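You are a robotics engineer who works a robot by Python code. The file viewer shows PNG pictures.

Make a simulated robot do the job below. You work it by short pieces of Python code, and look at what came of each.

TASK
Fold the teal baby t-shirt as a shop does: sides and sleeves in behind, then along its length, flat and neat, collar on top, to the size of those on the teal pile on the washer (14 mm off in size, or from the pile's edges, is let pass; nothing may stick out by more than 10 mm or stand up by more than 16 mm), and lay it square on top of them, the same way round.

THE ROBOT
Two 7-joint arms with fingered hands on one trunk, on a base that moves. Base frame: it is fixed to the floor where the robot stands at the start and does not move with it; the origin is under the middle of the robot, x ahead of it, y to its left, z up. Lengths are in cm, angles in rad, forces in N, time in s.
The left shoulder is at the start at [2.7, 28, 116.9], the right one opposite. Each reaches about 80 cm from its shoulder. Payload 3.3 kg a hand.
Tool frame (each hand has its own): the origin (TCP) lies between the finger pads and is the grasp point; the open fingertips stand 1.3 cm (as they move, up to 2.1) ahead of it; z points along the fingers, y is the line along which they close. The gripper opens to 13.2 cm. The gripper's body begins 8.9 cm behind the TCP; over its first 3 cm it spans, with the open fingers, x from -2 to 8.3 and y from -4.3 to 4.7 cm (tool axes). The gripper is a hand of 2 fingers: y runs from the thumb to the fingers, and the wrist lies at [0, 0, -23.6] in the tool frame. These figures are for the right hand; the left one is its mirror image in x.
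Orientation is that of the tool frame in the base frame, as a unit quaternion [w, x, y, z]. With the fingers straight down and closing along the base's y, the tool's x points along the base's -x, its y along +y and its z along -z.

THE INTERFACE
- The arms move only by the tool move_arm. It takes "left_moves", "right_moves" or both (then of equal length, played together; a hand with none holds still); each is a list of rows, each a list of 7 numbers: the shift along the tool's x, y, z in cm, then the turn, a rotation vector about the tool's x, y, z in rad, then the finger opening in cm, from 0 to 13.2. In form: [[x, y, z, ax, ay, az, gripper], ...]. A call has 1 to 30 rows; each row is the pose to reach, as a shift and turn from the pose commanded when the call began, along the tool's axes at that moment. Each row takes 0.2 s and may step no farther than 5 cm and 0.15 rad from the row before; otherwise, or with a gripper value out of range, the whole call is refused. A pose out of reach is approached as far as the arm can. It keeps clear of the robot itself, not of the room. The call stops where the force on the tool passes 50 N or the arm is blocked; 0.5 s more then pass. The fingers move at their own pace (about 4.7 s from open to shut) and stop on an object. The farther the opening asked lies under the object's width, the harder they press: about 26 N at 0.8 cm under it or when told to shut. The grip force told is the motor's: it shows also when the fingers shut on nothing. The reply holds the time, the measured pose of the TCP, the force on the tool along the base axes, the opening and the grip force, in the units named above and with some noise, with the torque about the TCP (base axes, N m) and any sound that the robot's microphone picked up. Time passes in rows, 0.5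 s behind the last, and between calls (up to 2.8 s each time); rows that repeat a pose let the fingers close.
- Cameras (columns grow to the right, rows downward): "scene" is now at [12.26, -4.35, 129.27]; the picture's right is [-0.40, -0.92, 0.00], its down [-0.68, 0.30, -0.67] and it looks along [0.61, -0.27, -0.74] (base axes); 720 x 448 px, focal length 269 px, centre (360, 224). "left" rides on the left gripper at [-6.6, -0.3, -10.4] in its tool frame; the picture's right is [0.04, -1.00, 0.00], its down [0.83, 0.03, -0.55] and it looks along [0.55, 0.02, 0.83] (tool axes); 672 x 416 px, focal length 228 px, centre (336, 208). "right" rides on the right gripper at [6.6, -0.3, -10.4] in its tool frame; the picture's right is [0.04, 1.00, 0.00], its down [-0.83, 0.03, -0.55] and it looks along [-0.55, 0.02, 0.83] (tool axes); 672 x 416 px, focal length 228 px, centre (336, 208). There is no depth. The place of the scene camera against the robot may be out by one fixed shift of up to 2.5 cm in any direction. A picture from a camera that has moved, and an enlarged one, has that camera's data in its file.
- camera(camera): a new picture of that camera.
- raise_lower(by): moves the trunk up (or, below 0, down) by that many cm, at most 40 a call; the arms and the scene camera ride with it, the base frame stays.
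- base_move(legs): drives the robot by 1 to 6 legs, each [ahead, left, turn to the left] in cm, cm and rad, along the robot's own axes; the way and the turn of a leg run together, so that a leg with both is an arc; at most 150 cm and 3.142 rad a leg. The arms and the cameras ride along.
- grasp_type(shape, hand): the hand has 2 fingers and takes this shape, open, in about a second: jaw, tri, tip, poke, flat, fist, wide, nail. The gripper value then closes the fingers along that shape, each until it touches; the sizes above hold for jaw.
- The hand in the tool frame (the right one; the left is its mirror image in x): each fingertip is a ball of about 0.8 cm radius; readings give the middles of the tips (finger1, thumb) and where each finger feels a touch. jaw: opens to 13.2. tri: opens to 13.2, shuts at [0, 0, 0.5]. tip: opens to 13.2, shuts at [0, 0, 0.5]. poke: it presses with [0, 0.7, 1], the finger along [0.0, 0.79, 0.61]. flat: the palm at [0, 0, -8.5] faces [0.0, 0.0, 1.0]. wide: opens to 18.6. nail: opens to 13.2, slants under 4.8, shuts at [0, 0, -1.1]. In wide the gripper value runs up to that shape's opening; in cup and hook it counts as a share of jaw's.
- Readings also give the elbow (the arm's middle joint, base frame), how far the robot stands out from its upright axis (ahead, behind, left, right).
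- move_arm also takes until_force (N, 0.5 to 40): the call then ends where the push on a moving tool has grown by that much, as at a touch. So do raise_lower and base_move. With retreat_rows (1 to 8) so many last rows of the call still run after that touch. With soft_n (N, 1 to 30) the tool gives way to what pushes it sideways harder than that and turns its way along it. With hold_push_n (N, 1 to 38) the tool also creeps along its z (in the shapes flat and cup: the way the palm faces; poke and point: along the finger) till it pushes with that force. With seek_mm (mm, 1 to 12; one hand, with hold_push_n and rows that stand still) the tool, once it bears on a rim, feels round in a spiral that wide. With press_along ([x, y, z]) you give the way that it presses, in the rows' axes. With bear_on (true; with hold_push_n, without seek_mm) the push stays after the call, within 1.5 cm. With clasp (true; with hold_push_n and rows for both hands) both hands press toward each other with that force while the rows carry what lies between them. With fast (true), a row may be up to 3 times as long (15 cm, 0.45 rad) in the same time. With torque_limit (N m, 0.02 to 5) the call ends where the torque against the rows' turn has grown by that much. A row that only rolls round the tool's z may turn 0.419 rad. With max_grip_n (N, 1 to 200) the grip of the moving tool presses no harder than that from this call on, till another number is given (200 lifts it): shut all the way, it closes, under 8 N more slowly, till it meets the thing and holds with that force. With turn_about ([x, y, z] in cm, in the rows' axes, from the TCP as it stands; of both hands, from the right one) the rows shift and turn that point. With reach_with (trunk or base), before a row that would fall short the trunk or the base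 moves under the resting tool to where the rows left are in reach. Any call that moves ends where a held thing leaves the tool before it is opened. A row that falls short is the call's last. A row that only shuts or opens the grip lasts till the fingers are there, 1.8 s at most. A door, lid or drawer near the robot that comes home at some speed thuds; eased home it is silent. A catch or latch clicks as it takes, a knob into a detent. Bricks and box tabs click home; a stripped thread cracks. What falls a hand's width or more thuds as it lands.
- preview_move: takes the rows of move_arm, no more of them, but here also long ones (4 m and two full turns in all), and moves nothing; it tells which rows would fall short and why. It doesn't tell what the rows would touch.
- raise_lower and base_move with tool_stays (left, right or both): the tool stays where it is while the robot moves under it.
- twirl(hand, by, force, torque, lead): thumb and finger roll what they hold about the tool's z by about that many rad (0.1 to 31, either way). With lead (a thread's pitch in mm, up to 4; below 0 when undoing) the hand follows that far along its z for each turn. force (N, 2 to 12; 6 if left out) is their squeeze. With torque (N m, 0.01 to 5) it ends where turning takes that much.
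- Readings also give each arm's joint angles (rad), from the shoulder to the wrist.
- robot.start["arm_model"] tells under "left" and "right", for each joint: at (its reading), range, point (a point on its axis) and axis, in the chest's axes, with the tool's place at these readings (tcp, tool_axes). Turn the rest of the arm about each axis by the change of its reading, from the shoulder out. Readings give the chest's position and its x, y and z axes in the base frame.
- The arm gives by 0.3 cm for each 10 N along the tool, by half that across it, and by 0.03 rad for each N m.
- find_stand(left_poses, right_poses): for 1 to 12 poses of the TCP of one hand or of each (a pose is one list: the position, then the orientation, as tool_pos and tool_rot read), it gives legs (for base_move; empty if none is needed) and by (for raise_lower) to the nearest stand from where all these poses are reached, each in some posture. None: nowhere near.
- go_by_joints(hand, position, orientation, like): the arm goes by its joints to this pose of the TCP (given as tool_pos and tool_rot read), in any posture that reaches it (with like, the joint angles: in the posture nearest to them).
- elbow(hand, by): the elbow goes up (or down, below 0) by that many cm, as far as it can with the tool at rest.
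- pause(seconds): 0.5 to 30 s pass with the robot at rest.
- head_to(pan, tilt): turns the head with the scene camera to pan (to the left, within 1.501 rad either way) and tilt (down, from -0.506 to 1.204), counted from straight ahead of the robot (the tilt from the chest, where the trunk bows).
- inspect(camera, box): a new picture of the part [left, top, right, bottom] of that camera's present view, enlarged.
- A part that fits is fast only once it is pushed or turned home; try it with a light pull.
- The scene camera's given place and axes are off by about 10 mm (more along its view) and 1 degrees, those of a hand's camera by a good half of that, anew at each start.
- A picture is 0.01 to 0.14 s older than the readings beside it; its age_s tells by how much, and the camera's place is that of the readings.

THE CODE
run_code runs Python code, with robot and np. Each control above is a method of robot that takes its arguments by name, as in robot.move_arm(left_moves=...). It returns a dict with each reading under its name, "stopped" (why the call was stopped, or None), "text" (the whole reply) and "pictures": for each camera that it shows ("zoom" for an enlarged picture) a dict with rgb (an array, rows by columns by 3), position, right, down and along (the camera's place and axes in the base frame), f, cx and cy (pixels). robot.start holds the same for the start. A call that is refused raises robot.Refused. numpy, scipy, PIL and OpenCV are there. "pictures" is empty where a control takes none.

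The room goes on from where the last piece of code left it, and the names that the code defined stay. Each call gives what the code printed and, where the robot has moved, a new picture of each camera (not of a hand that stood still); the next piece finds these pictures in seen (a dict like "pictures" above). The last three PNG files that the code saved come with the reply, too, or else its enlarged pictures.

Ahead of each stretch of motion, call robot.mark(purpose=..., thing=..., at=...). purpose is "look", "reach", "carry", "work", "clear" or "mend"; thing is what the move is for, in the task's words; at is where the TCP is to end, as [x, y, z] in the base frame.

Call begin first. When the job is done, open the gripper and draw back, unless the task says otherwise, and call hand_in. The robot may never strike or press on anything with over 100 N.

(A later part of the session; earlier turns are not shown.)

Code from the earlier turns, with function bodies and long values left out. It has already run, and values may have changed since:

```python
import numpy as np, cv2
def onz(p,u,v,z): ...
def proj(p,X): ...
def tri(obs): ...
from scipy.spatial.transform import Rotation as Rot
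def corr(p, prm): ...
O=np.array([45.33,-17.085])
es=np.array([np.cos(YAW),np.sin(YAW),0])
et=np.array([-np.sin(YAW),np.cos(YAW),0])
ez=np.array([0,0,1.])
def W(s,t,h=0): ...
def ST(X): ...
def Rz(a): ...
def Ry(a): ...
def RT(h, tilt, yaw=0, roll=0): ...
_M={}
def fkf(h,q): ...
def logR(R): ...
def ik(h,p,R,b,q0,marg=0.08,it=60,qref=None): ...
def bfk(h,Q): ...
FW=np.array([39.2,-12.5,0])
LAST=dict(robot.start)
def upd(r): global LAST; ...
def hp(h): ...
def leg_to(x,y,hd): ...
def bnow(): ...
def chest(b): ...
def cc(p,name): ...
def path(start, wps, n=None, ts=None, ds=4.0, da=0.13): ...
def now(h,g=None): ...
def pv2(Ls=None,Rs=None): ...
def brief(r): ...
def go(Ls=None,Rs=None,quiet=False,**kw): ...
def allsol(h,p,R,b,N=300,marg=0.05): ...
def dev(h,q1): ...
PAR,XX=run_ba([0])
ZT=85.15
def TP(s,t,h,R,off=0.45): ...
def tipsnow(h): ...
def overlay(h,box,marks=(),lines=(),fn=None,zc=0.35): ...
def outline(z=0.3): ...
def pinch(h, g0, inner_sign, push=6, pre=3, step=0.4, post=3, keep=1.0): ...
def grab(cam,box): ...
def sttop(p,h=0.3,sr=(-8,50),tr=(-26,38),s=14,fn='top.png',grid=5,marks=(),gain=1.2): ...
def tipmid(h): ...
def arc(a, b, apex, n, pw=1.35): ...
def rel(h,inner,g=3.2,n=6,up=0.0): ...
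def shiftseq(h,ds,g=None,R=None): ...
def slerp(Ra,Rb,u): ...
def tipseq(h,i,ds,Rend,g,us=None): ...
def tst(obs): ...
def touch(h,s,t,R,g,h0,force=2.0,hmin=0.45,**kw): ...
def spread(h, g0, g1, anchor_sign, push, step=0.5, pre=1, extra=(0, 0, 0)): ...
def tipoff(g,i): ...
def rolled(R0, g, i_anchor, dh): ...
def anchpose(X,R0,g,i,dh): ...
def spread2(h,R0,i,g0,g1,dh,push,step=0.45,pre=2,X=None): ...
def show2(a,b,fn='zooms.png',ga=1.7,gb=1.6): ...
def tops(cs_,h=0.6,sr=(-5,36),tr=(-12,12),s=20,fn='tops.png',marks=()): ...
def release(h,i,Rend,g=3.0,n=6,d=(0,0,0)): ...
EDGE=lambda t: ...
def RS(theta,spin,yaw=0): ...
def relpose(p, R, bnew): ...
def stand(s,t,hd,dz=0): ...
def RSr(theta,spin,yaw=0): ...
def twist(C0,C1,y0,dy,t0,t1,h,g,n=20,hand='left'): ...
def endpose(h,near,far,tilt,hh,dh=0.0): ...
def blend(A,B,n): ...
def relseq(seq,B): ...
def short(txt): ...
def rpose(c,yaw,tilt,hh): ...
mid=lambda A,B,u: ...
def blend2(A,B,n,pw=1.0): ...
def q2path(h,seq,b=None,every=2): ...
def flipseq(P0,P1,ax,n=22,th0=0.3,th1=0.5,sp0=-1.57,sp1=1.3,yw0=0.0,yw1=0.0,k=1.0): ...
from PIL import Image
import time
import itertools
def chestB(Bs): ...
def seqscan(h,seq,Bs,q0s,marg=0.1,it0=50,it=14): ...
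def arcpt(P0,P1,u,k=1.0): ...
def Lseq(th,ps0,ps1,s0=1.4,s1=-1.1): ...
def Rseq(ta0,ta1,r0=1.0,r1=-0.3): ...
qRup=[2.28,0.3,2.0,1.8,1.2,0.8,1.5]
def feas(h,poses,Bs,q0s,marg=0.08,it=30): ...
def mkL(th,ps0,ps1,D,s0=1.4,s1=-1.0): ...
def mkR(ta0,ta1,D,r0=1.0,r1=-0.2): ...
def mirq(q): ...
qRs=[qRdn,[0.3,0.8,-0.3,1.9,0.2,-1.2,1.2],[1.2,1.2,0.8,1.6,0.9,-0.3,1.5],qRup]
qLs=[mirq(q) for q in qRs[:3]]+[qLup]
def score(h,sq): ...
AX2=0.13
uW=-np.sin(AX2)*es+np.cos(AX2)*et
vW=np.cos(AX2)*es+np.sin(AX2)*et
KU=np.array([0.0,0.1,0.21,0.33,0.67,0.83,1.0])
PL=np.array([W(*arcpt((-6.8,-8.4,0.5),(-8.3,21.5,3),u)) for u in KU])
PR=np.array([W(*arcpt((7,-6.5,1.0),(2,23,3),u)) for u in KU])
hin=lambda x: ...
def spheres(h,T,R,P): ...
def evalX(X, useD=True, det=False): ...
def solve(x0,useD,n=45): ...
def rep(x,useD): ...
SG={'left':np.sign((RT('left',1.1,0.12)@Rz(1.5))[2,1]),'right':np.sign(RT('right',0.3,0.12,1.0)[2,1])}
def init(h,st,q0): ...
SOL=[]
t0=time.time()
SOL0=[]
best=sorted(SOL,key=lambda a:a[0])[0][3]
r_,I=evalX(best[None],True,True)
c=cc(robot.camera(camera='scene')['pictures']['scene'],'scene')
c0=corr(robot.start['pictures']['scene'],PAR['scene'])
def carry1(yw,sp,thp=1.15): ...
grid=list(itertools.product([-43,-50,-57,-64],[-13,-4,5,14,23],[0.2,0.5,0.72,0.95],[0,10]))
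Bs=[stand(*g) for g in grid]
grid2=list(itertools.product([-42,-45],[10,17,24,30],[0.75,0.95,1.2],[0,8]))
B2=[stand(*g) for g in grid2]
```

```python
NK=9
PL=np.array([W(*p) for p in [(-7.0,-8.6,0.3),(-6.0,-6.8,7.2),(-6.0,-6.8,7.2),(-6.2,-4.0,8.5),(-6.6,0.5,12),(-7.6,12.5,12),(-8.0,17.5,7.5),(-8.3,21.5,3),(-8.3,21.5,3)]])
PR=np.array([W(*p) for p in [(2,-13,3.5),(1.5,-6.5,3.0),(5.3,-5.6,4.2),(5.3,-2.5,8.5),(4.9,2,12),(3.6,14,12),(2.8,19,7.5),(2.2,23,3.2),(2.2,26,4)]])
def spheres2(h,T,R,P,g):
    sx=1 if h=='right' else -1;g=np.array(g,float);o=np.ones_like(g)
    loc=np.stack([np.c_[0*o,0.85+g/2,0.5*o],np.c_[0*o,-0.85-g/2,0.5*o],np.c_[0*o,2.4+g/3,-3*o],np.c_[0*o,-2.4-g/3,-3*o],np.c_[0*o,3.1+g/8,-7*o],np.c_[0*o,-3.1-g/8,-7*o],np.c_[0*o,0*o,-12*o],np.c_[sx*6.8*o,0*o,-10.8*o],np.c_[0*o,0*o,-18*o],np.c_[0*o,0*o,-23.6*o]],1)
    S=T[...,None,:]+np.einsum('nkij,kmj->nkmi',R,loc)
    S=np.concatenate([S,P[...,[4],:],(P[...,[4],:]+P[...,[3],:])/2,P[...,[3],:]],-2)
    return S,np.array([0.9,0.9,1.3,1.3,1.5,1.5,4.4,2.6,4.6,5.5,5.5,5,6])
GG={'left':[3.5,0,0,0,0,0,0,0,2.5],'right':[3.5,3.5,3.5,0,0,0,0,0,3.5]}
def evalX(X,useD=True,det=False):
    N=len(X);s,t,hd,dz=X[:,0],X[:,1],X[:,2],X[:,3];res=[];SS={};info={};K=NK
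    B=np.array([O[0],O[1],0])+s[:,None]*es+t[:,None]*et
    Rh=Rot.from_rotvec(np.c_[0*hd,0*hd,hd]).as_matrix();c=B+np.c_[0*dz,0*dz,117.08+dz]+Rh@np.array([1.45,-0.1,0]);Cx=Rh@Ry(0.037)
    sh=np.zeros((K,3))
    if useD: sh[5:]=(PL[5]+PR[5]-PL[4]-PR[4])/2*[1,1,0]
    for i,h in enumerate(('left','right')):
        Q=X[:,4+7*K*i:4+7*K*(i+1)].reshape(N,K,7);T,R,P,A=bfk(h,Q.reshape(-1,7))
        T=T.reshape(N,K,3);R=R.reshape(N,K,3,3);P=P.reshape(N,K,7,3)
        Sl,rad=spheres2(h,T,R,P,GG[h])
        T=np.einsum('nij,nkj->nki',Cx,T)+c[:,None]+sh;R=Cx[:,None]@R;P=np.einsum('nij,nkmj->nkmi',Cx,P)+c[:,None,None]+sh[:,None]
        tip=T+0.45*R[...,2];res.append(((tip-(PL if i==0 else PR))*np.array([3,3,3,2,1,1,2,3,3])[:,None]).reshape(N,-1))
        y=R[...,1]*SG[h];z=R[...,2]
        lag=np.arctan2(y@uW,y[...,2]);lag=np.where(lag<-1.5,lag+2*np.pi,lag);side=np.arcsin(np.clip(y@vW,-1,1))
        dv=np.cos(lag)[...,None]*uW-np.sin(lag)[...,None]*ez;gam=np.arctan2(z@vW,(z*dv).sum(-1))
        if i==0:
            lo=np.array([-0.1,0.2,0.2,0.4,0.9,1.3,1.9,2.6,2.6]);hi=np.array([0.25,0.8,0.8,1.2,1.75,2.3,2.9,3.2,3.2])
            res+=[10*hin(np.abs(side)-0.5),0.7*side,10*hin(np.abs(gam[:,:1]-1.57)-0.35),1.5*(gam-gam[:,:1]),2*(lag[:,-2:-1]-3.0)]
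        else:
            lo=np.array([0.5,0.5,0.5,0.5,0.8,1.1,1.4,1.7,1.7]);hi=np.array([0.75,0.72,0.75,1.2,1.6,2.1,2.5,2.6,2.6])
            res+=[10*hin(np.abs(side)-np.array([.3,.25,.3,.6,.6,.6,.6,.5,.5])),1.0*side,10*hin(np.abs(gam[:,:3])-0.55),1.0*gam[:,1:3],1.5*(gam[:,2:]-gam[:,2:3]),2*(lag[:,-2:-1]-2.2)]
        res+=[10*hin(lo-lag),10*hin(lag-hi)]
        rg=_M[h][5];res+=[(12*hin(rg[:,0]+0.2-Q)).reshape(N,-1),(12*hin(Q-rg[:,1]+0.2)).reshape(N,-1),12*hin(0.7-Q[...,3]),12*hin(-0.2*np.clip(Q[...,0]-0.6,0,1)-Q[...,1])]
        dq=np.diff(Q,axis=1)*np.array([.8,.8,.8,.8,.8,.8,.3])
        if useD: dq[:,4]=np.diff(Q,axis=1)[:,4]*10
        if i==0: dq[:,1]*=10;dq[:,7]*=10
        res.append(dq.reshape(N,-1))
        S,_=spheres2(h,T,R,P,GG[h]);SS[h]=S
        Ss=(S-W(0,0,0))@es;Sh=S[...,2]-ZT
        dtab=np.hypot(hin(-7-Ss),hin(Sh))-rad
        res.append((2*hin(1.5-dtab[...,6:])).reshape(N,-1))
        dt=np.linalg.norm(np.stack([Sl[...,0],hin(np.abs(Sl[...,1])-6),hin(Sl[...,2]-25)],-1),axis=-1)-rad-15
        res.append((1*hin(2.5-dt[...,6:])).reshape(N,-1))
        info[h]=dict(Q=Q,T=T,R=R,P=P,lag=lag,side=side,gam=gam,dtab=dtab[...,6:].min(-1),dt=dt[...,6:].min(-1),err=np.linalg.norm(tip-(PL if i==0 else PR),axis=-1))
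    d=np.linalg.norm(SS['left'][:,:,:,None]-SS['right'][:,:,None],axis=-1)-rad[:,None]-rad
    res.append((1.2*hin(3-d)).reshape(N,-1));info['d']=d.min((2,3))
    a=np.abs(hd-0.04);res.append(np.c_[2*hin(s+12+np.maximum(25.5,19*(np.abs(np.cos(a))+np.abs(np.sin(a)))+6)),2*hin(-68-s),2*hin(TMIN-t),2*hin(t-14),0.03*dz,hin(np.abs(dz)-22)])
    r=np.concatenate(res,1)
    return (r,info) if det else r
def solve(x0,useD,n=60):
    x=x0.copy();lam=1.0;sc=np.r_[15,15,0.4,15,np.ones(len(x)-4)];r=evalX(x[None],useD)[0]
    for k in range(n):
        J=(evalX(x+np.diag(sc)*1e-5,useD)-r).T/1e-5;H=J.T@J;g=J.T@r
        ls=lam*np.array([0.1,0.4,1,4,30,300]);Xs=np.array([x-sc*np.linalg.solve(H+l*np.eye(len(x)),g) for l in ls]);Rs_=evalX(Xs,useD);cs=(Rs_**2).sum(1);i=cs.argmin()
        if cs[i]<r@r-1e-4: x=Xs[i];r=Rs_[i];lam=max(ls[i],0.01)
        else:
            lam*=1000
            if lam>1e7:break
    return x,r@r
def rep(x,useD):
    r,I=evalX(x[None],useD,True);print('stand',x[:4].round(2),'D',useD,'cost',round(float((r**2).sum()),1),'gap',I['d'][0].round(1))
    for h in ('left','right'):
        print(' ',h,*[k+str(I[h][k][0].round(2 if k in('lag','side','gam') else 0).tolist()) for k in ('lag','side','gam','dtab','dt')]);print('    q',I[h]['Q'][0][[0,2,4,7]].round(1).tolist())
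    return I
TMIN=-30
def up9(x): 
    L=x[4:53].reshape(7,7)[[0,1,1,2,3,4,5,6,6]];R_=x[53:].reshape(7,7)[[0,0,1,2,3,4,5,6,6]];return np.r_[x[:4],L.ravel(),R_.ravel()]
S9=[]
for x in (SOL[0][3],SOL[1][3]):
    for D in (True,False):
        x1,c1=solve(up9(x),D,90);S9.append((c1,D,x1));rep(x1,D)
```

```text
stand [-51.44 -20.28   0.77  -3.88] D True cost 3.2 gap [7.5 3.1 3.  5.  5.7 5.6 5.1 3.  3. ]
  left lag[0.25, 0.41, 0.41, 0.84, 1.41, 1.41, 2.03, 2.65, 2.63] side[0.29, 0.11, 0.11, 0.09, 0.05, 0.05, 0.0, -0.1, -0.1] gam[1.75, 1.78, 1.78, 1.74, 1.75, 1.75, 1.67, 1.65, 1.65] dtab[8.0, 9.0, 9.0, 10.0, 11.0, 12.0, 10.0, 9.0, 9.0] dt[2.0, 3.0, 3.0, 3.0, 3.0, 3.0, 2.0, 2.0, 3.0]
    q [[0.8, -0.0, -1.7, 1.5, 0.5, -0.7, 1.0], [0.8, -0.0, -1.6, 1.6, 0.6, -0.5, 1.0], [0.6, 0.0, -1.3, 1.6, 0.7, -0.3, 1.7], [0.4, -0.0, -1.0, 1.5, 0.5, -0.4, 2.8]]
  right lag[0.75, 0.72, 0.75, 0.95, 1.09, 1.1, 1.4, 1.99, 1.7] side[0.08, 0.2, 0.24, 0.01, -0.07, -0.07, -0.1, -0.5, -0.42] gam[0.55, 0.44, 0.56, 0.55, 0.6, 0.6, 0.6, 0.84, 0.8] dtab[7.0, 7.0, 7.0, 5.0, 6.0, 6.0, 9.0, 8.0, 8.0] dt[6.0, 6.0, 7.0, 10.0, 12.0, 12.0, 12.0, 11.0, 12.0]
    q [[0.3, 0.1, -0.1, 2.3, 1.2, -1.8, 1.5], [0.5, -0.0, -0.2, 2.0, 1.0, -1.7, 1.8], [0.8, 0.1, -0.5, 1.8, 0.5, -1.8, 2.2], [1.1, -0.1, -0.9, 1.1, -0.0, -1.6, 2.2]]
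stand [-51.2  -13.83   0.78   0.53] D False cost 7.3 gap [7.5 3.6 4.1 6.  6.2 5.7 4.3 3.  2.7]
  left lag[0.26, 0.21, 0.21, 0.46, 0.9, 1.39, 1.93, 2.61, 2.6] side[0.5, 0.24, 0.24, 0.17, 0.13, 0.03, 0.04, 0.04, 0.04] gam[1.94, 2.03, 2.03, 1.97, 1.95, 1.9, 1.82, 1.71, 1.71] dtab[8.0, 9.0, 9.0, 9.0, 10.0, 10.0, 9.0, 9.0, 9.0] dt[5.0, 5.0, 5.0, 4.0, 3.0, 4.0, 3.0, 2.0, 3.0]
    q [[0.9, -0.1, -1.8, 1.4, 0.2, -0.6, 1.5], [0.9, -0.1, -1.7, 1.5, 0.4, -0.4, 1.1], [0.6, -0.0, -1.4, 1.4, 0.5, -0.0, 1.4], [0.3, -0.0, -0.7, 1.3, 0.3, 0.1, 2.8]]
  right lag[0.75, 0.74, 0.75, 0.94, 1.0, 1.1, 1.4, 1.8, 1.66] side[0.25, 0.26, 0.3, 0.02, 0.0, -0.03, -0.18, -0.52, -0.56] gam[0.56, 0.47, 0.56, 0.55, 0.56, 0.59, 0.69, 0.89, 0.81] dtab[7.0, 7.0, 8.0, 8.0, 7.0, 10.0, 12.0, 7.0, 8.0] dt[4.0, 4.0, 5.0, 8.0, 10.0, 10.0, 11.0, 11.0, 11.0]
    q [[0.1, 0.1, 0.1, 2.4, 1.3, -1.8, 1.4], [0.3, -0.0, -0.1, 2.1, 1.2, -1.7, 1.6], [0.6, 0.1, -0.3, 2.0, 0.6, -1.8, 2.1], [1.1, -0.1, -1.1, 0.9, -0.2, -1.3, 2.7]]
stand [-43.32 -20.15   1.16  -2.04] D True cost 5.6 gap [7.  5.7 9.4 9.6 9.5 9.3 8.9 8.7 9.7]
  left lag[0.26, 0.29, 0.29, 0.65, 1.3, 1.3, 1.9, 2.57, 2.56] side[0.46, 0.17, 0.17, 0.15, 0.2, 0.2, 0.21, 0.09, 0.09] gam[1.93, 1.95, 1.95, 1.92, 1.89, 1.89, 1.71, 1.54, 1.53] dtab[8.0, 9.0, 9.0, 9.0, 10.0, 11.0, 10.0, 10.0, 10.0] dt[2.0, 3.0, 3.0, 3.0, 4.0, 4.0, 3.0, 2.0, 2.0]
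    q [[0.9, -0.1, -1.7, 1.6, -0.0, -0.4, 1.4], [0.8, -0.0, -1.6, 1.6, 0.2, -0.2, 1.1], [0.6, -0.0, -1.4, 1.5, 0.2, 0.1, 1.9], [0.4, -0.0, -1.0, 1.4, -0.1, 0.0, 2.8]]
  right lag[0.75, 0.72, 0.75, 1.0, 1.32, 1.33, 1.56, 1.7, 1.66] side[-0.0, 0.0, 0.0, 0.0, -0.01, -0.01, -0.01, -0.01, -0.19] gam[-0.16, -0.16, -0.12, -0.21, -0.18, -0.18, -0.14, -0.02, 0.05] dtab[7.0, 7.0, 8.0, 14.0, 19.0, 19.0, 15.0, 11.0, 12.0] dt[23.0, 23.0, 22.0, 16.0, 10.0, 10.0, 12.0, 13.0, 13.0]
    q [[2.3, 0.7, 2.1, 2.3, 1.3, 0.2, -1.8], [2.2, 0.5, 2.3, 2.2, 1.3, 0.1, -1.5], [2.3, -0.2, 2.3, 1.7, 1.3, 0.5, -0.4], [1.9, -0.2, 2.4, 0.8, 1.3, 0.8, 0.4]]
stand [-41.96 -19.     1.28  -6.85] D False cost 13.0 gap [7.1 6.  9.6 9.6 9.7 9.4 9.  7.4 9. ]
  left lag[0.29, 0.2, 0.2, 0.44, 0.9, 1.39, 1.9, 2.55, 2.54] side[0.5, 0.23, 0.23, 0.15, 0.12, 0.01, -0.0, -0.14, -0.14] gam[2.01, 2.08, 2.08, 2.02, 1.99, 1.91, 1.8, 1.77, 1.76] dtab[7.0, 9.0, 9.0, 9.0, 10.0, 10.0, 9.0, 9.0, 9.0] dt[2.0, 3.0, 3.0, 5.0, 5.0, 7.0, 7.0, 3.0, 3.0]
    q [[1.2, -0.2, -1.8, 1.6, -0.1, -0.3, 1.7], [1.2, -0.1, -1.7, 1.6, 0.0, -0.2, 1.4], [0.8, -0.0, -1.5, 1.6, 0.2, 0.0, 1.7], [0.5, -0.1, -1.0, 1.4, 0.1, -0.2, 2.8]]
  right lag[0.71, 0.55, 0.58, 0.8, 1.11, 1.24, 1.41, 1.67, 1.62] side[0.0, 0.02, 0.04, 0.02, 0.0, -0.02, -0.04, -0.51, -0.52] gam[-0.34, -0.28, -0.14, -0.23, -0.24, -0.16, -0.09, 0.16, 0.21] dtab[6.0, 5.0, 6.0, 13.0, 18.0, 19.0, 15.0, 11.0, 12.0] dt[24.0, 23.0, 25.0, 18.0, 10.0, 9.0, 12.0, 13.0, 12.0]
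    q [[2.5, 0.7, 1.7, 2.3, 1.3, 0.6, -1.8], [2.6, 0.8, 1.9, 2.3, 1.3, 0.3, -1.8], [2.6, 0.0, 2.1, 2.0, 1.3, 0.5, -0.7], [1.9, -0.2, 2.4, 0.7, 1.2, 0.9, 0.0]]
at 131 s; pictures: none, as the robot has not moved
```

```python
rs=np.random.RandomState(1);xb=S9[0][2];out=[]
for k,(qr,st) in enumerate([([2.2,0.6,-2.0,1.9,-1.1,0.5,0.2],(-45,5,0.2,0)),([1.6,1.2,-1.5,1.8,-0.8,-0.5,0.5],(-45,0,0.4,0)),([1.5,1.3,-1.8,1.7,-1.0,0.3,2.0],(-48,8,0.1,5)),([0.6,1.2,-1.0,1.8,-0.5,-1.0,1.5],(-48,8,0.1,10)),([1.0,1.5,0.5,1.9,1.2,-0.8,0.0],(-50,-10,0.7,0)),([2.0,1.2,-2.2,2.0,-1.2,0.8,-1.5],(-42,0,0.3,0)),([0.3,0.6,-0.6,1.8,0.4,-1.5,2.0],(-55,5,0.2,12)),([0.3,0.6,-0.6,1.8,0.4,-1.5,2.0],(-58,-10,0.55,8))]):
    x0=xb.copy();x0[:4]=st;x0[4+63:]=np.tile(qr,9);x1,c1=solve(x0,True,70);out.append((c1,x1));print(k,round(c1,1),x1[:4].round(2),x1[67:74].round(1))
seenc=[]
for c1,x1 in sorted(out,key=lambda a:a[0]):
    if c1<8 and all(abs(c1-a)>0.15 for a in seenc+[S9[0][0]]): rep(x1,True);seenc.append(c1)
```

```text
0 12.4 [-42.83 -19.82   1.2   -9.44] [ 2.1  2.  -1.9  2.  -1.3  0.8 -2.1]
1 28.9 [-44.83 -30.01   0.77  -1.68] [ 0.2  0.1 -0.6  2.2  0.8 -1.5  2.2]
2 31.6 [-60.51  -1.74   0.12 -10.1 ] [ 1.1  0.3 -0.1  0.7 -1.3 -0.   2.8]
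3 3.7 [-44.61 -28.06   0.96   5.87] [-0.2  0.1 -0.1  2.3  0.2 -1.2  2.8]
4 143.8 [-56.38 -13.62   0.63 -16.48] [ 0.6 -0.   0.1  2.3  0.9 -1.9  1.6]
5 6.2 [-43.52 -19.05   1.13  -2.09] [ 1.9  2.  -2.1  2.1 -0.8  0.5 -2.1]
6 3.2 [-51.4  -20.36   0.77  -3.83] [ 0.3  0.1 -0.1  2.3  1.3 -1.8  1.4]
7 3.2 [-51.4  -20.36   0.77  -3.83] [ 0.3  0.1 -0.1  2.3  1.3 -1.8  1.4]
stand [-44.61 -28.06   0.96   5.87] D True cost 3.7 gap [7.8 3.4 4.6 6.7 6.3 6.1 5.4 3.  3.2]
  left lag[0.25, 0.62, 0.62, 1.06, 1.61, 1.61, 2.16, 2.65, 2.63] side[0.34, 0.15, 0.15, 0.1, 0.04, 0.04, -0.02, -0.11, -0.11] gam[1.72, 1.71, 1.71, 1.68, 1.72, 1.72, 1.66, 1.62, 1.61] dtab[8.0, 9.0, 9.0, 10.0, 11.0, 12.0, 10.0, 10.0, 10.0] dt[2.0, 3.0, 2.0, 2.0, 2.0, 2.0, 2.0, 2.0, 3.0]
    q [[0.5, 0.1, -1.4, 1.4, 0.2, -0.3, 0.9], [0.5, 0.1, -1.3, 1.5, 0.3, -0.1, 1.1], [0.3, 0.1, -1.0, 1.5, 0.3, 0.1, 1.9], [0.3, -0.0, -0.7, 1.2, 0.0, 0.0, 2.8]]
  right lag[0.75, 0.72, 0.75, 0.95, 1.1, 1.1, 1.4, 1.9, 1.69] side[0.24, 0.16, 0.2, 0.01, -0.03, -0.03, -0.14, -0.51, -0.5] gam[0.56, 0.53, 0.56, 0.53, 0.53, 0.53, 0.57, 0.82, 0.76] dtab[7.0, 6.0, 8.0, 6.0, 9.0, 9.0, 13.0, 8.0, 8.0] dt[3.0, 2.0, 4.0, 8.0, 11.0, 11.0, 11.0, 10.0, 11.0]
    q [[-0.2, 0.1, -0.1, 2.3, 0.2, -1.2, 2.8], [0.1, 0.1, -0.2, 2.1, 0.2, -1.2, 2.8], [0.6, 0.1, -0.5, 1.9, 0.1, -1.7, 2.8], [1.0, -0.1, -1.1, 0.9, -0.1, -1.5, 2.7]]
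stand [-43.52 -19.05   1.13  -2.09] D True cost 6.2 gap [7.1 6.  9.5 9.6 9.5 9.3 8.9 8.3 8. ]
  left lag[0.27, 0.3, 0.3, 0.65, 1.3, 1.3, 1.9, 2.58, 2.57] side[0.5, 0.19, 0.19, 0.17, 0.21, 0.21, 0.22, 0.12, 0.12] gam[1.94, 1.97, 1.97, 1.93, 1.9, 1.9, 1.72, 1.53, 1.53] dtab[8.0, 9.0, 9.0, 9.0, 10.0, 11.0, 10.0, 9.0, 9.0] dt[2.0, 3.0, 3.0, 3.0, 3.0, 3.0, 3.0, 2.0, 2.0]
    q [[1.0, -0.1, -1.7, 1.6, -0.1, -0.4, 1.5], [0.8, -0.0, -1.6, 1.6, 0.1, -0.3, 1.1], [0.6, -0.0, -1.3, 1.5, 0.2, 0.1, 1.8], [0.4, -0.0, -1.0, 1.4, -0.1, 0.1, 2.8]]
  right lag[0.67, 0.72, 0.75, 1.03, 1.28, 1.28, 1.48, 1.7, 1.63] side[0.02, -0.03, -0.04, -0.01, -0.0, -0.01, 0.03, 0.5, 0.52] gam[-0.3, -0.29, -0.29, -0.36, -0.32, -0.32, -0.3, -0.27, -0.25] dtab[6.0, 6.0, 8.0, 13.0, 18.0, 18.0, 14.0, 10.0, 10.0] dt[25.0, 25.0, 29.0, 29.0, 26.0, 25.0, 22.0, 19.0, 18.0]
    q [[1.9, 2.0, -2.1, 2.1, -0.8, 0.5, -2.1], [2.1, 1.6, -2.2, 2.0, -0.8, 0.4, -1.9], [2.3, 0.9, -2.2, 1.6, -1.1, 0.7, -1.5], [1.9, 0.2, -2.4, 0.8, -1.2, 1.0, -1.1]]
at 131 s; pictures: none, as the robot has not moved
```

```python
_ev=evalX
def evalX(X,useD=True,det=False):
    o=_ev(X,useD,det);r=o[0] if det else o
    r=np.c_[r,3*(X[:,:4]-FIX)*FW]
    return (r,o[1]) if det else r
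FIX=np.array([-51,-20,0.77,0.2]);FW=np.array([0,0,0,1.])
xF,cF=solve(S9[0][2],True,60);IF=rep(xF,True)
PRE=dict(scene=grab('scene',[0,0,720,448]),strip=grab('scene',[210,230,450,360]))
F=stand(xF[0],xF[1],xF[2]);leg=leg_to(*F[:3]);print(leg)
assert abs(xF[0]+51)<4 and abs(xF[1]+21)<5 and cF<4
p,R=hp('right');b0=bnow();pe=Rz(F[2]-b0[2])@(p-[b0[0],b0[1],0])+[F[0],F[1],0]
robot.mark(purpose='reach',thing='hem of the teal baby t-shirt',at=pe.round(1).tolist())
r=upd(robot.base_move(legs=[leg]));brief(r);print(r['robot x, y, heading'],ST(np.r_[r['robot x, y, heading'][:2],0]))
```

```text
stand [-48.58 -23.31   0.86   0.19] D True cost 3.4 gap [7.5 3.4 3.  6.  6.1 6.  5.3 3.  3.2]
  left lag[0.25, 0.51, 0.51, 0.9, 1.47, 1.47, 2.04, 2.63, 2.62] side[0.36, 0.17, 0.17, 0.12, 0.05, 0.05, -0.01, -0.14, -0.13] gam[1.73, 1.75, 1.75, 1.71, 1.72, 1.72, 1.65, 1.64, 1.64] dtab[8.0, 9.0, 9.0, 10.0, 11.0, 12.0, 10.0, 9.0, 9.0] dt[2.0, 2.0, 2.0, 2.0, 2.0, 3.0, 2.0, 2.0, 3.0]
    q [[0.7, 0.0, -1.6, 1.5, 0.4, -0.6, 1.0], [0.6, 0.0, -1.5, 1.6, 0.5, -0.4, 1.1], [0.5, 0.0, -1.2, 1.6, 0.5, -0.2, 1.8], [0.3, -0.0, -0.9, 1.5, 0.4, -0.3, 2.8]]
  right lag[0.75, 0.74, 0.75, 0.95, 1.1, 1.1, 1.4, 1.99, 1.7] side[0.16, 0.26, 0.27, 0.01, -0.04, -0.05, -0.09, -0.5, -0.41] gam[0.43, 0.43, 0.55, 0.53, 0.55, 0.55, 0.59, 0.82, 0.78] dtab[7.0, 7.0, 6.0, 4.0, 6.0, 7.0, 10.0, 8.0, 8.0] dt[4.0, 4.0, 5.0, 10.0, 13.0, 13.0, 12.0, 11.0, 11.0]
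    q [[0.2, 0.0, -0.1, 2.3, 1.3, -1.8, 1.5], [0.4, 0.0, -0.3, 2.1, 1.1, -1.5, 2.0], [0.8, 0.1, -0.6, 1.9, 0.6, -1.8, 2.3], [1.0, -0.1, -1.0, 1.0, 0.0, -1.6, 2.3]]
[-21.43898004420786, -16.49928777064673, 0.7534557199125611]
t=133.3 stopped=None
L st=[-37.48  15.49] h=13.49 F=[0.5, 0.4, 0.2] w=5.93 g=0.0 q=[2.28, 0.44, -1.99, 2.02, -1.21, 0.5, 0.13] tips=[[-0.05, 3.68, 0.53], [-0.14, -3.85, 0.47]]
R st=[-11.15   4.86] h=8.40 F=[-0.2, 0.3, 0.1] w=3.88 g=0.0 q=[0.66, 0.2, -1.04, 2.12, 0.65, -1.66, 1.76] tips=[[0.05, 2.82, 0.5], [-0.01, -2.82, 0.51]]
stops so far: 1
[-1.27, -44.18, 0.866] [-48.73206155 -23.04094621]
at 133 s; pictures: scene, right, left, 444_zoom.png, 445_zoom.png
```

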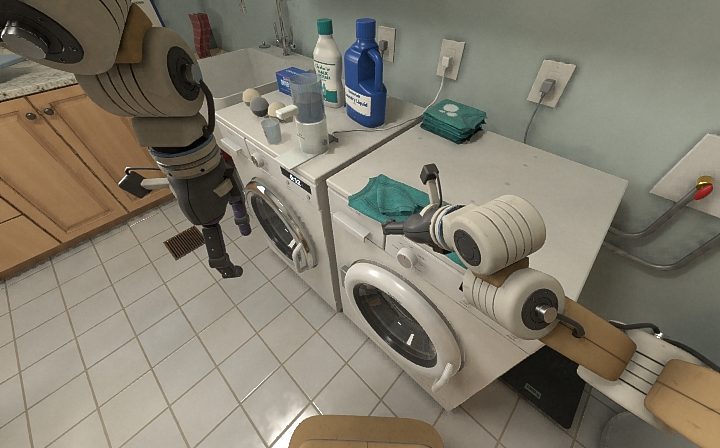

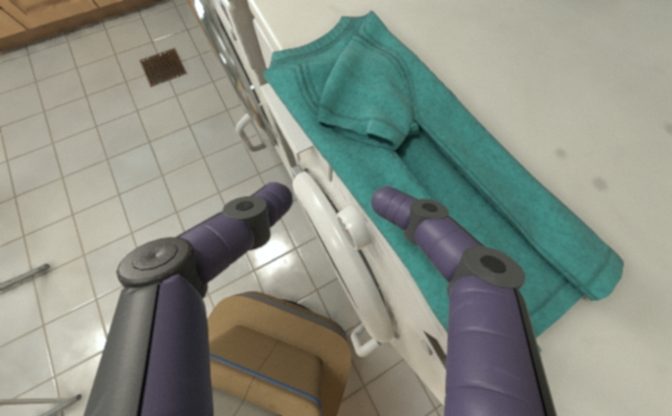

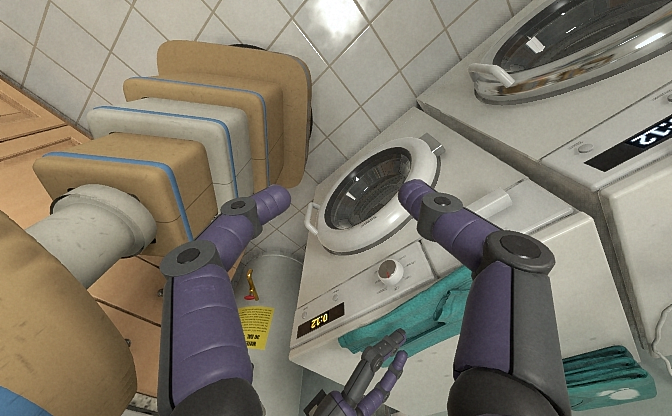

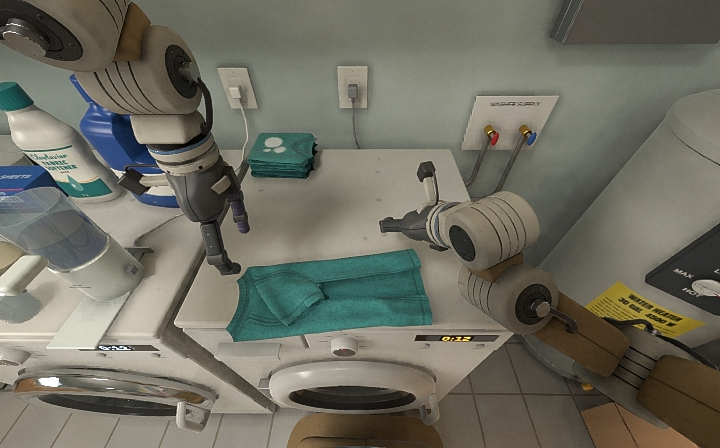

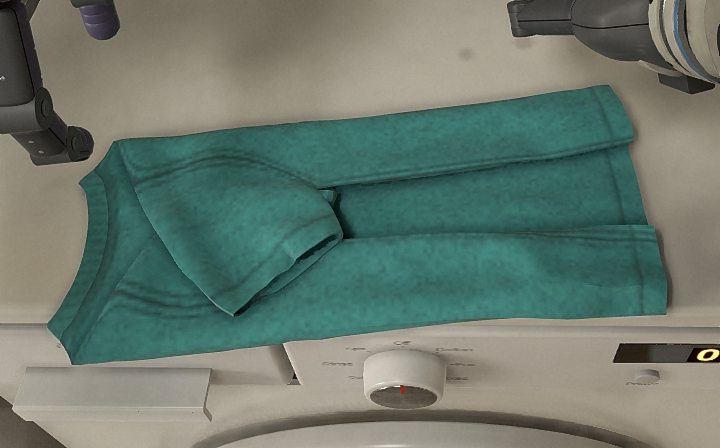

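```python
cR=grab('right',[240,0,672,340]);cS=grab('scene',[300,80,640,300]);cL=grab('left',[260,230,672,416])
mk=[[(EDGE(t),t) for t in (-24,34)],[ST(XX['spot3'])],[ST(XX['spot2'])],[ST(XX['spot1'])],[ST(XX['spot4'])],[(-10.3,22.65)],[(3.3,24.8)],[(0.3,26.2)],[(-5.9,-9.6)],[(9.7,-7.6)]]
a=[np.array(sttop(c_,h=0.1,sr=(-14,16),tr=(-16,34),s=22,grid=2,fn=None,marks=mk)) for c_ in (cR,PRE['scene'])]
Image.fromarray(np.vstack(a)).save('tops.png')
sttop(cS,h=0.0,sr=(-14,52),tr=(-28,38),s=14,grid=5,fn='top.png',marks=mk)
```

```text
at 133 s; pictures: tops.png, top.png
```

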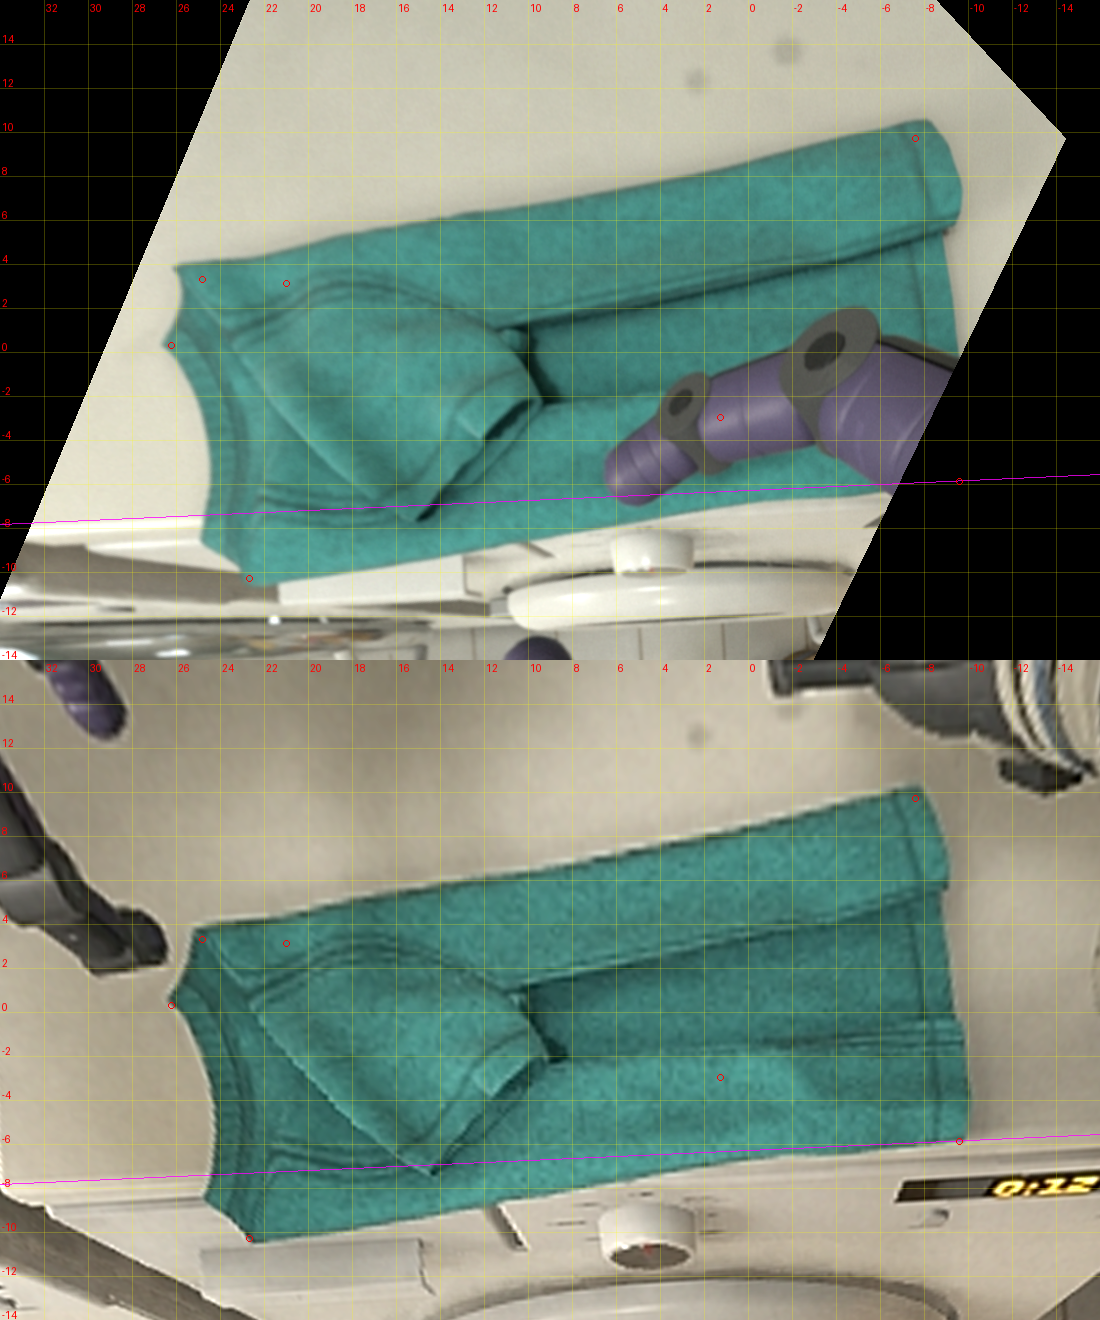

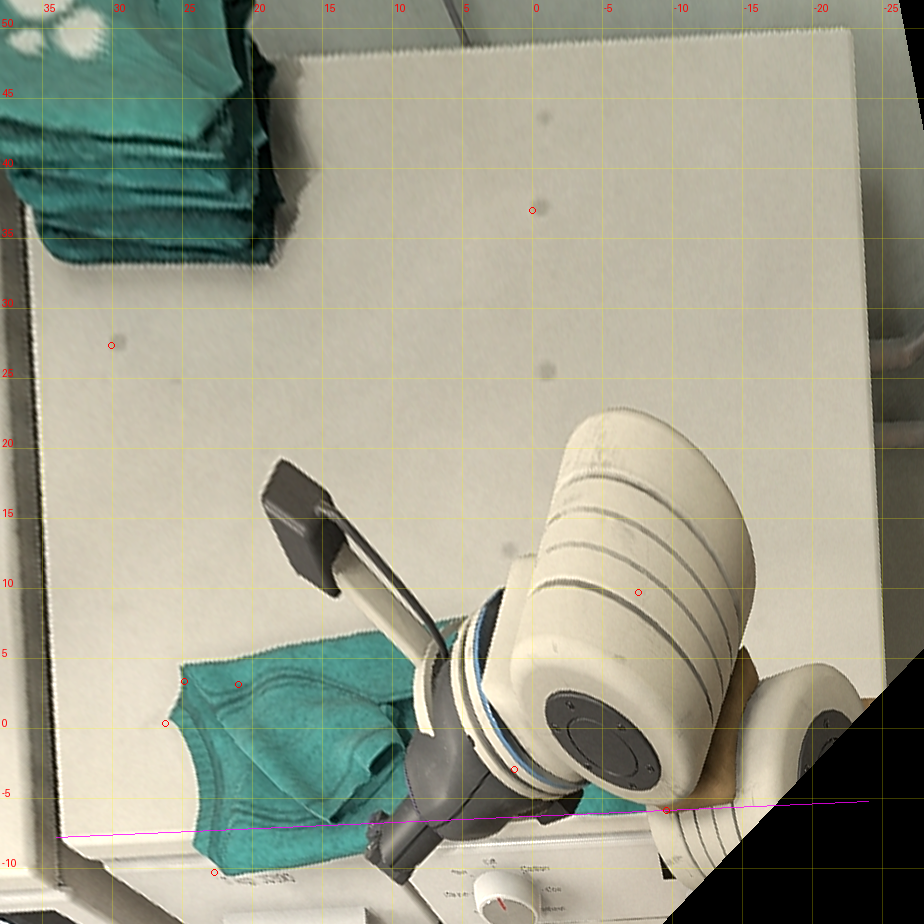

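```python
def ORI(h,lag,side,gam):
    ys=(np.sin(lag)*uW+np.cos(lag)*ez)*np.cos(side)+vW*np.sin(side);dv=np.cos(lag)*uW-np.sin(lag)*ez
    z=np.cos(gam)*dv+np.sin(gam)*vW;n=np.cross(dv,vW);z=z-n*(z@ys)/(n@ys);z/=np.linalg.norm(z);y=SG[h]*ys
    return np.c_[np.cross(y,z),y,z]
LOW={'left':1,'right':0}   # the tip that is below at the start of the fold
def BP(h,s,t,hh,R,g,i=None):  # TCP for a given place of one tip ball
    i=LOW[h] if i is None else i
    return (W(s,t,hh)-R@tipoff(g,i),R,g)
def sh3(X): return np.r_[ST(X),X[2]-ZT].round(2)
def jseq(h,q1,n,g1,ease=True,q0=None):
    q0=np.array(LAST[h+'_joint angles']) if q0 is None else q0;c,Cx=chest(bnow());g0=LAST[h+'_width'];o=[]
    T0,R0,_,_=fkf(h,np.array(LAST[h+'_joint angles']));p0,Rm=hp(h);dp=p0-(c+Cx@T0);dR=Rm@(Cx@R0).T
    for k in range(1,n+1):
        u=k/n;a=0.6*u+0.4*u*u*(3-2*u);T,R,_,_=fkf(h,q0+(q1-q0)*a);o.append((c+Cx@T+dp*(1-a),slerp(dR,np.eye(3),a)@Cx@R,g0+(g1-g0)*u))
    return o
def steps(h,seq):
    A=[now(h)]+seq;return max(np.linalg.norm(a[0]-b[0]) for a,b in zip(A,A[1:])).round(2),max(np.linalg.norm(logR(a[1]@b[1].T)) for a,b in zip(A,A[1:])).round(3)
def gaps(Ls,Rs):
    out=[];S={}
    for h,sq in (('left',Ls),('right',Rs)):
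        Q=q2path(h,sq);c,Cx=chest(bnow());T,R,P,A=bfk(h,Q);S[h],rad=spheres2(h,(c+T@Cx.T)[None],(Cx@R)[None],(c+P@Cx.T)[None],[a[2] for a in sq])
    d=np.linalg.norm(S['left'][0][:,:,None]-S['right'][0][:,None],axis=-1)-rad[:,None]-rad
    dt={h:(np.hypot(hin(-7-(S[h][0]-W(0,0,0))@es),hin(S[h][0][...,2]-ZT))-rad).min(1).round(1) for h in S}
    return d.min((1,2)).round(1),dt
Rp=ORI('right',0.85,0.15,0.5);Rl0=ORI('left',0.2,0.33,1.72)
Ra=BP('right',2.0,-4.5,3.2,Rp,3.5);La=(TP(-13.5,-8.9,0.2,Rl0),Rl0,4.0)
qa,e,_=ik('left',La[0],La[1],bnow(),IF['left']['Q'][0][0]);print(qa.round(2),e)
qb,e,_=ik('right',Ra[0],Ra[1],bnow(),LAST['right_joint angles']);print(qb.round(2),e)
n=20
Ls=jseq('left',qa,n,4.0);Ls[-1]=La
Rs=path(now('right'),[(W(-2,-2,8),slerp(hp('right')[1],Rp,0.7),3.5),Ra],n=10);Rs=Rs+[Rs[-1]]*(n-10)
print(steps('left',Ls),steps('right',Rs));print([sh3(a[0]).round(0).tolist() for a in Ls[::2]]);print(gaps(Ls,Rs))
print(q2path('right',Rs[:10]).round(2)[::3]);print(q2path('left',Ls).round(2)[::3])
print(pv2(Ls,Rs))
```

```text
[ 0.64  0.12 -1.74  1.76  0.66 -0.68  0.75] 0.0008228867892728214
[ 0.44  0.17 -0.55  2.06  1.15 -1.62  2.04] 0.011497006042554717
(np.float64(3.85), np.float64(0.184)) (np.float64(1.91), np.float64(0.128))
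[[-36.0, 14.0, 12.0], [-32.0, 10.0, 9.0], [-28.0, 4.0, 6.0], [-24.0, -2.0, 5.0], [-21.0, -8.0, 5.0], [-17.0, -12.0, 6.0], [-15.0, -13.0, 7.0], [-13.0, -13.0, 6.0], [-13.0, -11.0, 4.0], [-13.0, -9.0, 2.0]]
(array([21.5, 20.8, 20. , 19.1, 18.3, 17.6, 15.2, 12.4,  9.5,  6.8,  4.8,
        3.1,  2. ,  1.6,  1.9,  2.8,  4.3,  5.9,  7.7,  8.8]), {'left': array([28.1, 25.8, 23.4, 21.1, 18.8, 16.7, 14.8, 13. , 11.4, 10. ,  8.8,
        7.8,  7. ,  6.2,  5.6,  5.1,  4.9,  5.1,  5.7,  5.4]), 'right': array([4.1, 3.9, 3.7, 3.5, 3.4, 3.3, 3.3, 3.2, 3.5, 2.2, 2.2, 2.2, 2.2,
       2.2, 2.2, 2.2, 2.2, 2.2, 2.2, 2.2])})
[[ 0.62  0.25 -1.01  2.17  0.7  -1.65  1.81]
 [ 0.57  0.33 -0.92  2.23  0.83 -1.67  2.  ]
 [ 0.52  0.32 -0.78  2.2   0.97 -1.69  2.11]
 [ 0.44  0.17 -0.55  2.06  1.15 -1.62  2.04]]
[[ 2.21  0.42 -1.98  2.   -1.14  0.45  0.14]
 [ 1.99  0.38 -1.93  1.96 -0.93  0.3   0.21]
 [ 1.71  0.34 -1.86  1.92 -0.66  0.11  0.3 ]
 [ 1.39  0.29 -1.78  1.87 -0.36 -0.1   0.4 ]
 [ 1.08  0.23 -1.7   1.83 -0.05 -0.29  0.49]
 [ 0.79  0.18 -1.63  1.8   0.25 -0.47  0.56]
 [ 0.57  0.13 -1.59  1.77  0.49 -0.6   0.62]]
every row is in reach
at 133 s; pictures: scene
```

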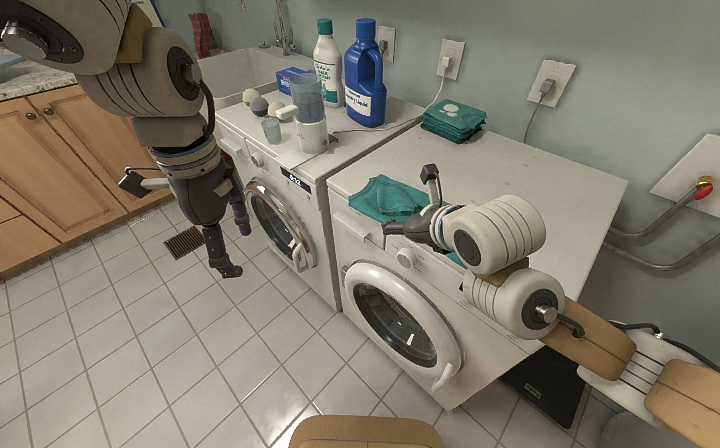

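```python
print(np.linalg.norm(logR(La[1]@hp('left')[1].T)))
n=21
Ls=path(now('left'),[(W(-22,-3.5,4.5),slerp(hp('left')[1],Rl0,0.55),4.5),La],n=n,ts=[0.55,1])
Rs=Rs[:10]+[Rs[-1]]*(n-10)
st_=steps('left',Ls);gp=gaps(Ls,Rs);print(st_,gp[0],gp[1]['left']);print(q2path('left',Ls).round(2)[::3])
tx=pv2(Ls,Rs);print(tx)
if st_[1]<0.149 and gp[0].min()>3.5 and 'every row' in tx:
    robot.mark(purpose='reach',thing='hem of the teal baby t-shirt',at=Ra[0].round(1).tolist())
    r=go(Ls,Rs)
```

```text
2.535798618518085
(np.float64(2.88), np.float64(0.121)) [21.3 20.9 20.6 19.8 19.1 18.1 16.7 15.2 13.6 12.  11.1 10.4  9.8  9.4
  9.   8.8  8.7  8.7  8.8  9.   8.8] [28.5 27.  25.4 24.  22.6 21.2 19.9 18.7 17.5 16.4 15.1 13.8 12.6 11.4
 10.4  9.4  8.4  7.5  6.8  6.   5.4]
[[ 2.21  0.42 -1.96  1.99 -1.15  0.48  0.25]
 [ 2.03  0.41 -1.87  1.97 -1.    0.39  0.61]
 [ 1.83  0.41 -1.8   1.99 -0.83  0.19  0.91]
 [ 1.62  0.42 -1.78  2.02 -0.66 -0.08  1.11]
 [ 1.39  0.41 -1.76  2.03 -0.44 -0.36  1.18]
 [ 1.12  0.36 -1.76  1.99 -0.11 -0.6   1.11]
 [ 0.84  0.23 -1.78  1.88  0.38 -0.71  0.89]]
every row is in reach
t=138.8 stopped=None
L st=[-13.96  -8.85] h=0.25 F=[2.4, 2.5, -1.5] w=3.97 g=0.0 q=[0.67, 0.13, -1.78, 1.79, 0.68, -0.7, 0.76] tips=[[0.03, 2.82, 0.52], [-0.03, -2.81, 0.46]]
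R st=[ 1.93 -2.88] h=5.15 F=[-0.1, 0.1, 0.4] w=3.42 g=0.1 q=[0.46, 0.19, -0.59, 2.07, 1.1, -1.64, 2.12] tips=[[-0.02, 2.49, 0.46], [0.03, -2.61, 0.49]]
left joints allow a turn about the tool's z of: [4.363, -2.793]
right joints allow a turn about the tool's z of: [1.047, -4.363]
stops so far: 1
at 139 s; pictures: scene, right, left
```

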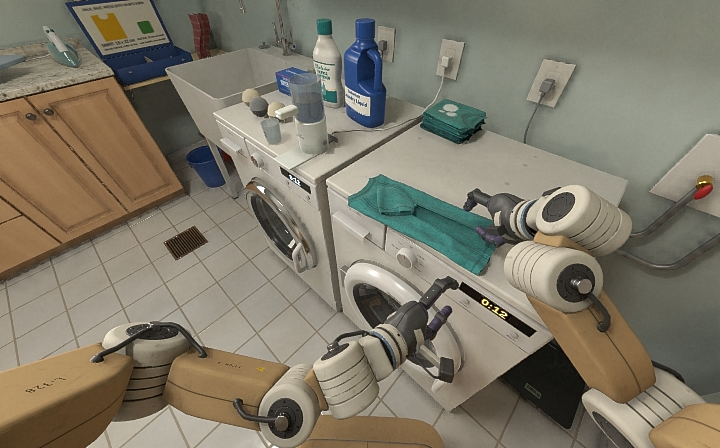

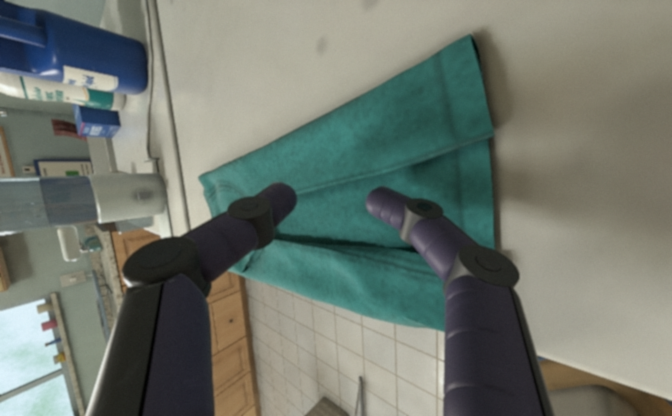

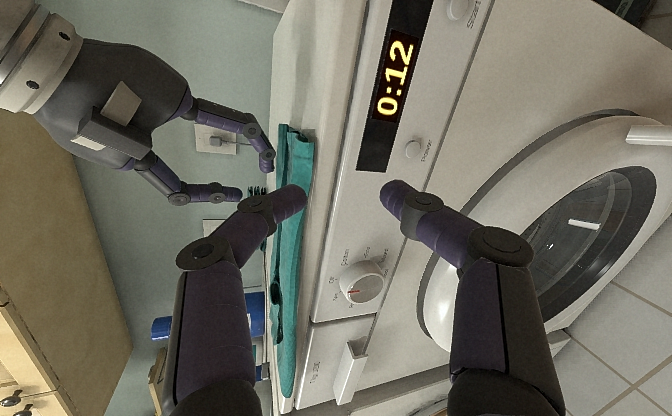

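```python
cL=grab('left',[230,80,390,260]);cR=grab('right',[300,20,560,340]);cS=grab('scene',[420,190,530,290])
def ruler(c_,lines,fn,gain=1.25,rot=0):
    im=np.clip(c_['rgb']*gain,0,255).astype('u1').copy()
    for l in lines:
        P=np.array([proj(c_,X) for X in l]).round().astype('i4')
        if len(P)==1: cv2.circle(im,tuple(int(a) for a in P[0]),4,(255,0,0),1)
        else: cv2.polylines(im,[P],False,(255,0,255),1)
    Image.fromarray(np.rot90(im,rot)).save(fn)
L_=[[W(EDGE(t),t,0) for t in np.arange(-20,10,2)],[W(-5.9,-9.6,0.7)],[W(9.7,-7.6,0.7)],[W(2,-4.5,0.4)]]
ruler(cL,L_,'a.png');ruler(cS,L_,'b.png')
sttop(cR,h=0.5,sr=(-10,14),tr=(-14,8),s=36,grid=2,fn='top.png',marks=[[(EDGE(t),t) for t in (-24,34)],[(2,-4.5)]])
print(cL['rgb'].shape,sh3(cL['position']),sh3(cR['position']))
```

```text
(416, 672, 3) [-23.95 -14.3    5.09] [  3.67 -10.24  13.78]
at 139 s; pictures: a.png, b.png, top.png
```

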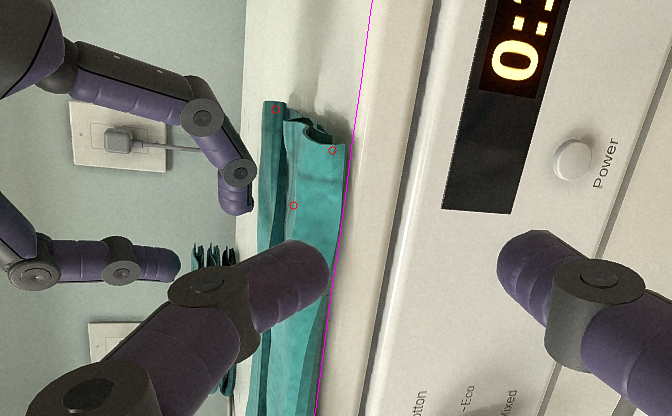

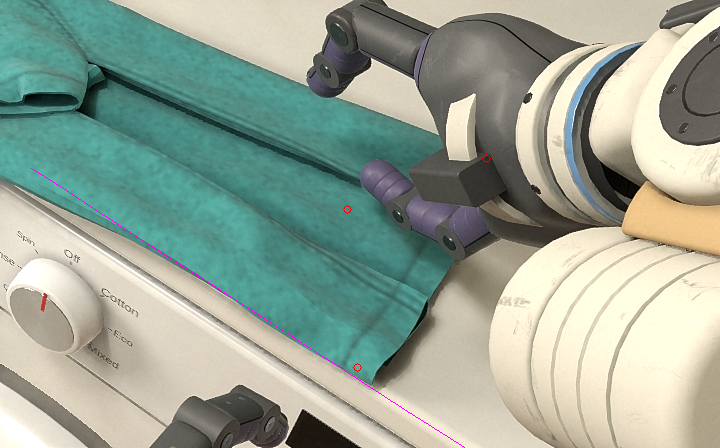

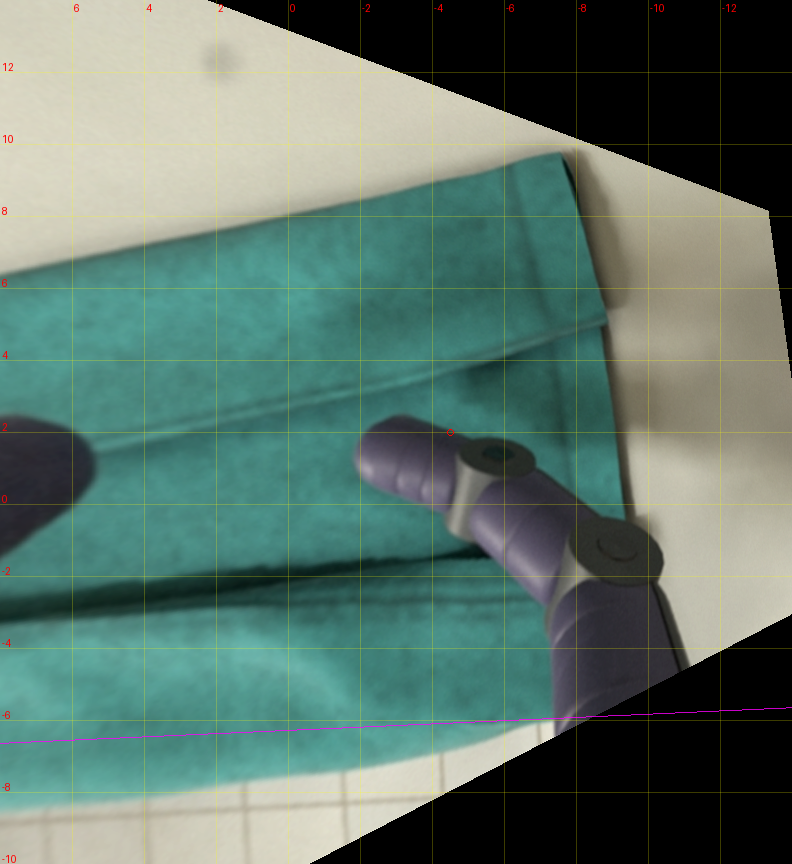

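```python
for nm,a,b in [('ball',(236,200),(378,178)),('kn1',(238,172),(401,212)),('kn2',(203,118),(451,241)),('corner',(346,145),(373,386))]:
    X,rr=tri([(cL,*a),(cS,*b)]);p,R=hp('right');print(nm,sh3(X),rr,(R.T@(X-p)).round(2))
print(sh3(tipsnow('right')[0]))
robot.mark(purpose='work',thing='hem of the teal baby t-shirt',at=BP('right',0,-5.3,1.1,Rp,3.5)[0].round(1).tolist())
seq=[BP('right',2.0,-4.5,x,Rp,3.5) for x in [2.2,1.8,1.55,1.3,1.1,0.9,0.7]]
r=go(None,seq,until_force=2.0);print(sh3(tipsnow('right')[0]),r.get('right_touch'))
```

```text
ball [ 1.76 -4.94  3.3 ] [0.3 0.3] [-0.06  2.77  0.05]
kn1 [ 0.62 -6.72  3.34] [0.3 0.3] [-0.55  4.15 -1.47]
kn2 [-0.84 -9.29  4.89] [0.31 0.31] [-0.69  5.18 -4.64]
corner [ -6.07 -10.21   0.32] [0.34 0.34] [-6.46  9.11 -4.05]
[ 1.97 -4.5   3.2 ]
t=141.3 stopped=stopped in row 7 (right hand): the force on the tool changed by as much as was asked; the commanded pose now lies on the row's line, as far along as the tool got
L st=[-13.98  -8.84] h=0.25 F=[2.5, 2.5, -1.5] w=3.97 g=0.1 q=[0.68, 0.13, -1.77, 1.78, 0.68, -0.7, 0.77] tips=[[0.03, 2.82, 0.52], [-0.03, -2.81, 0.46]]
R st=[ 1.97 -2.89] h=2.79 F=[0.0, 0.0, 2.0] w=3.38 g=0.1 q=[0.36, 0.04, -0.46, 2.03, 1.12, -1.52, 1.93] tips=[[-0.02, 2.49, 0.46], [0.03, -2.61, 0.49]]
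right joints allow a turn about the tool's z of: [1.222, -4.189]
stops so far: 1
stopped in row 7 (right hand): the force on the tool changed by as much as was asked; the commanded pose now lies on the row's line, as far along as the tool got
[ 2.   -4.5   0.83] None
at 141 s; pictures: scene, right
```

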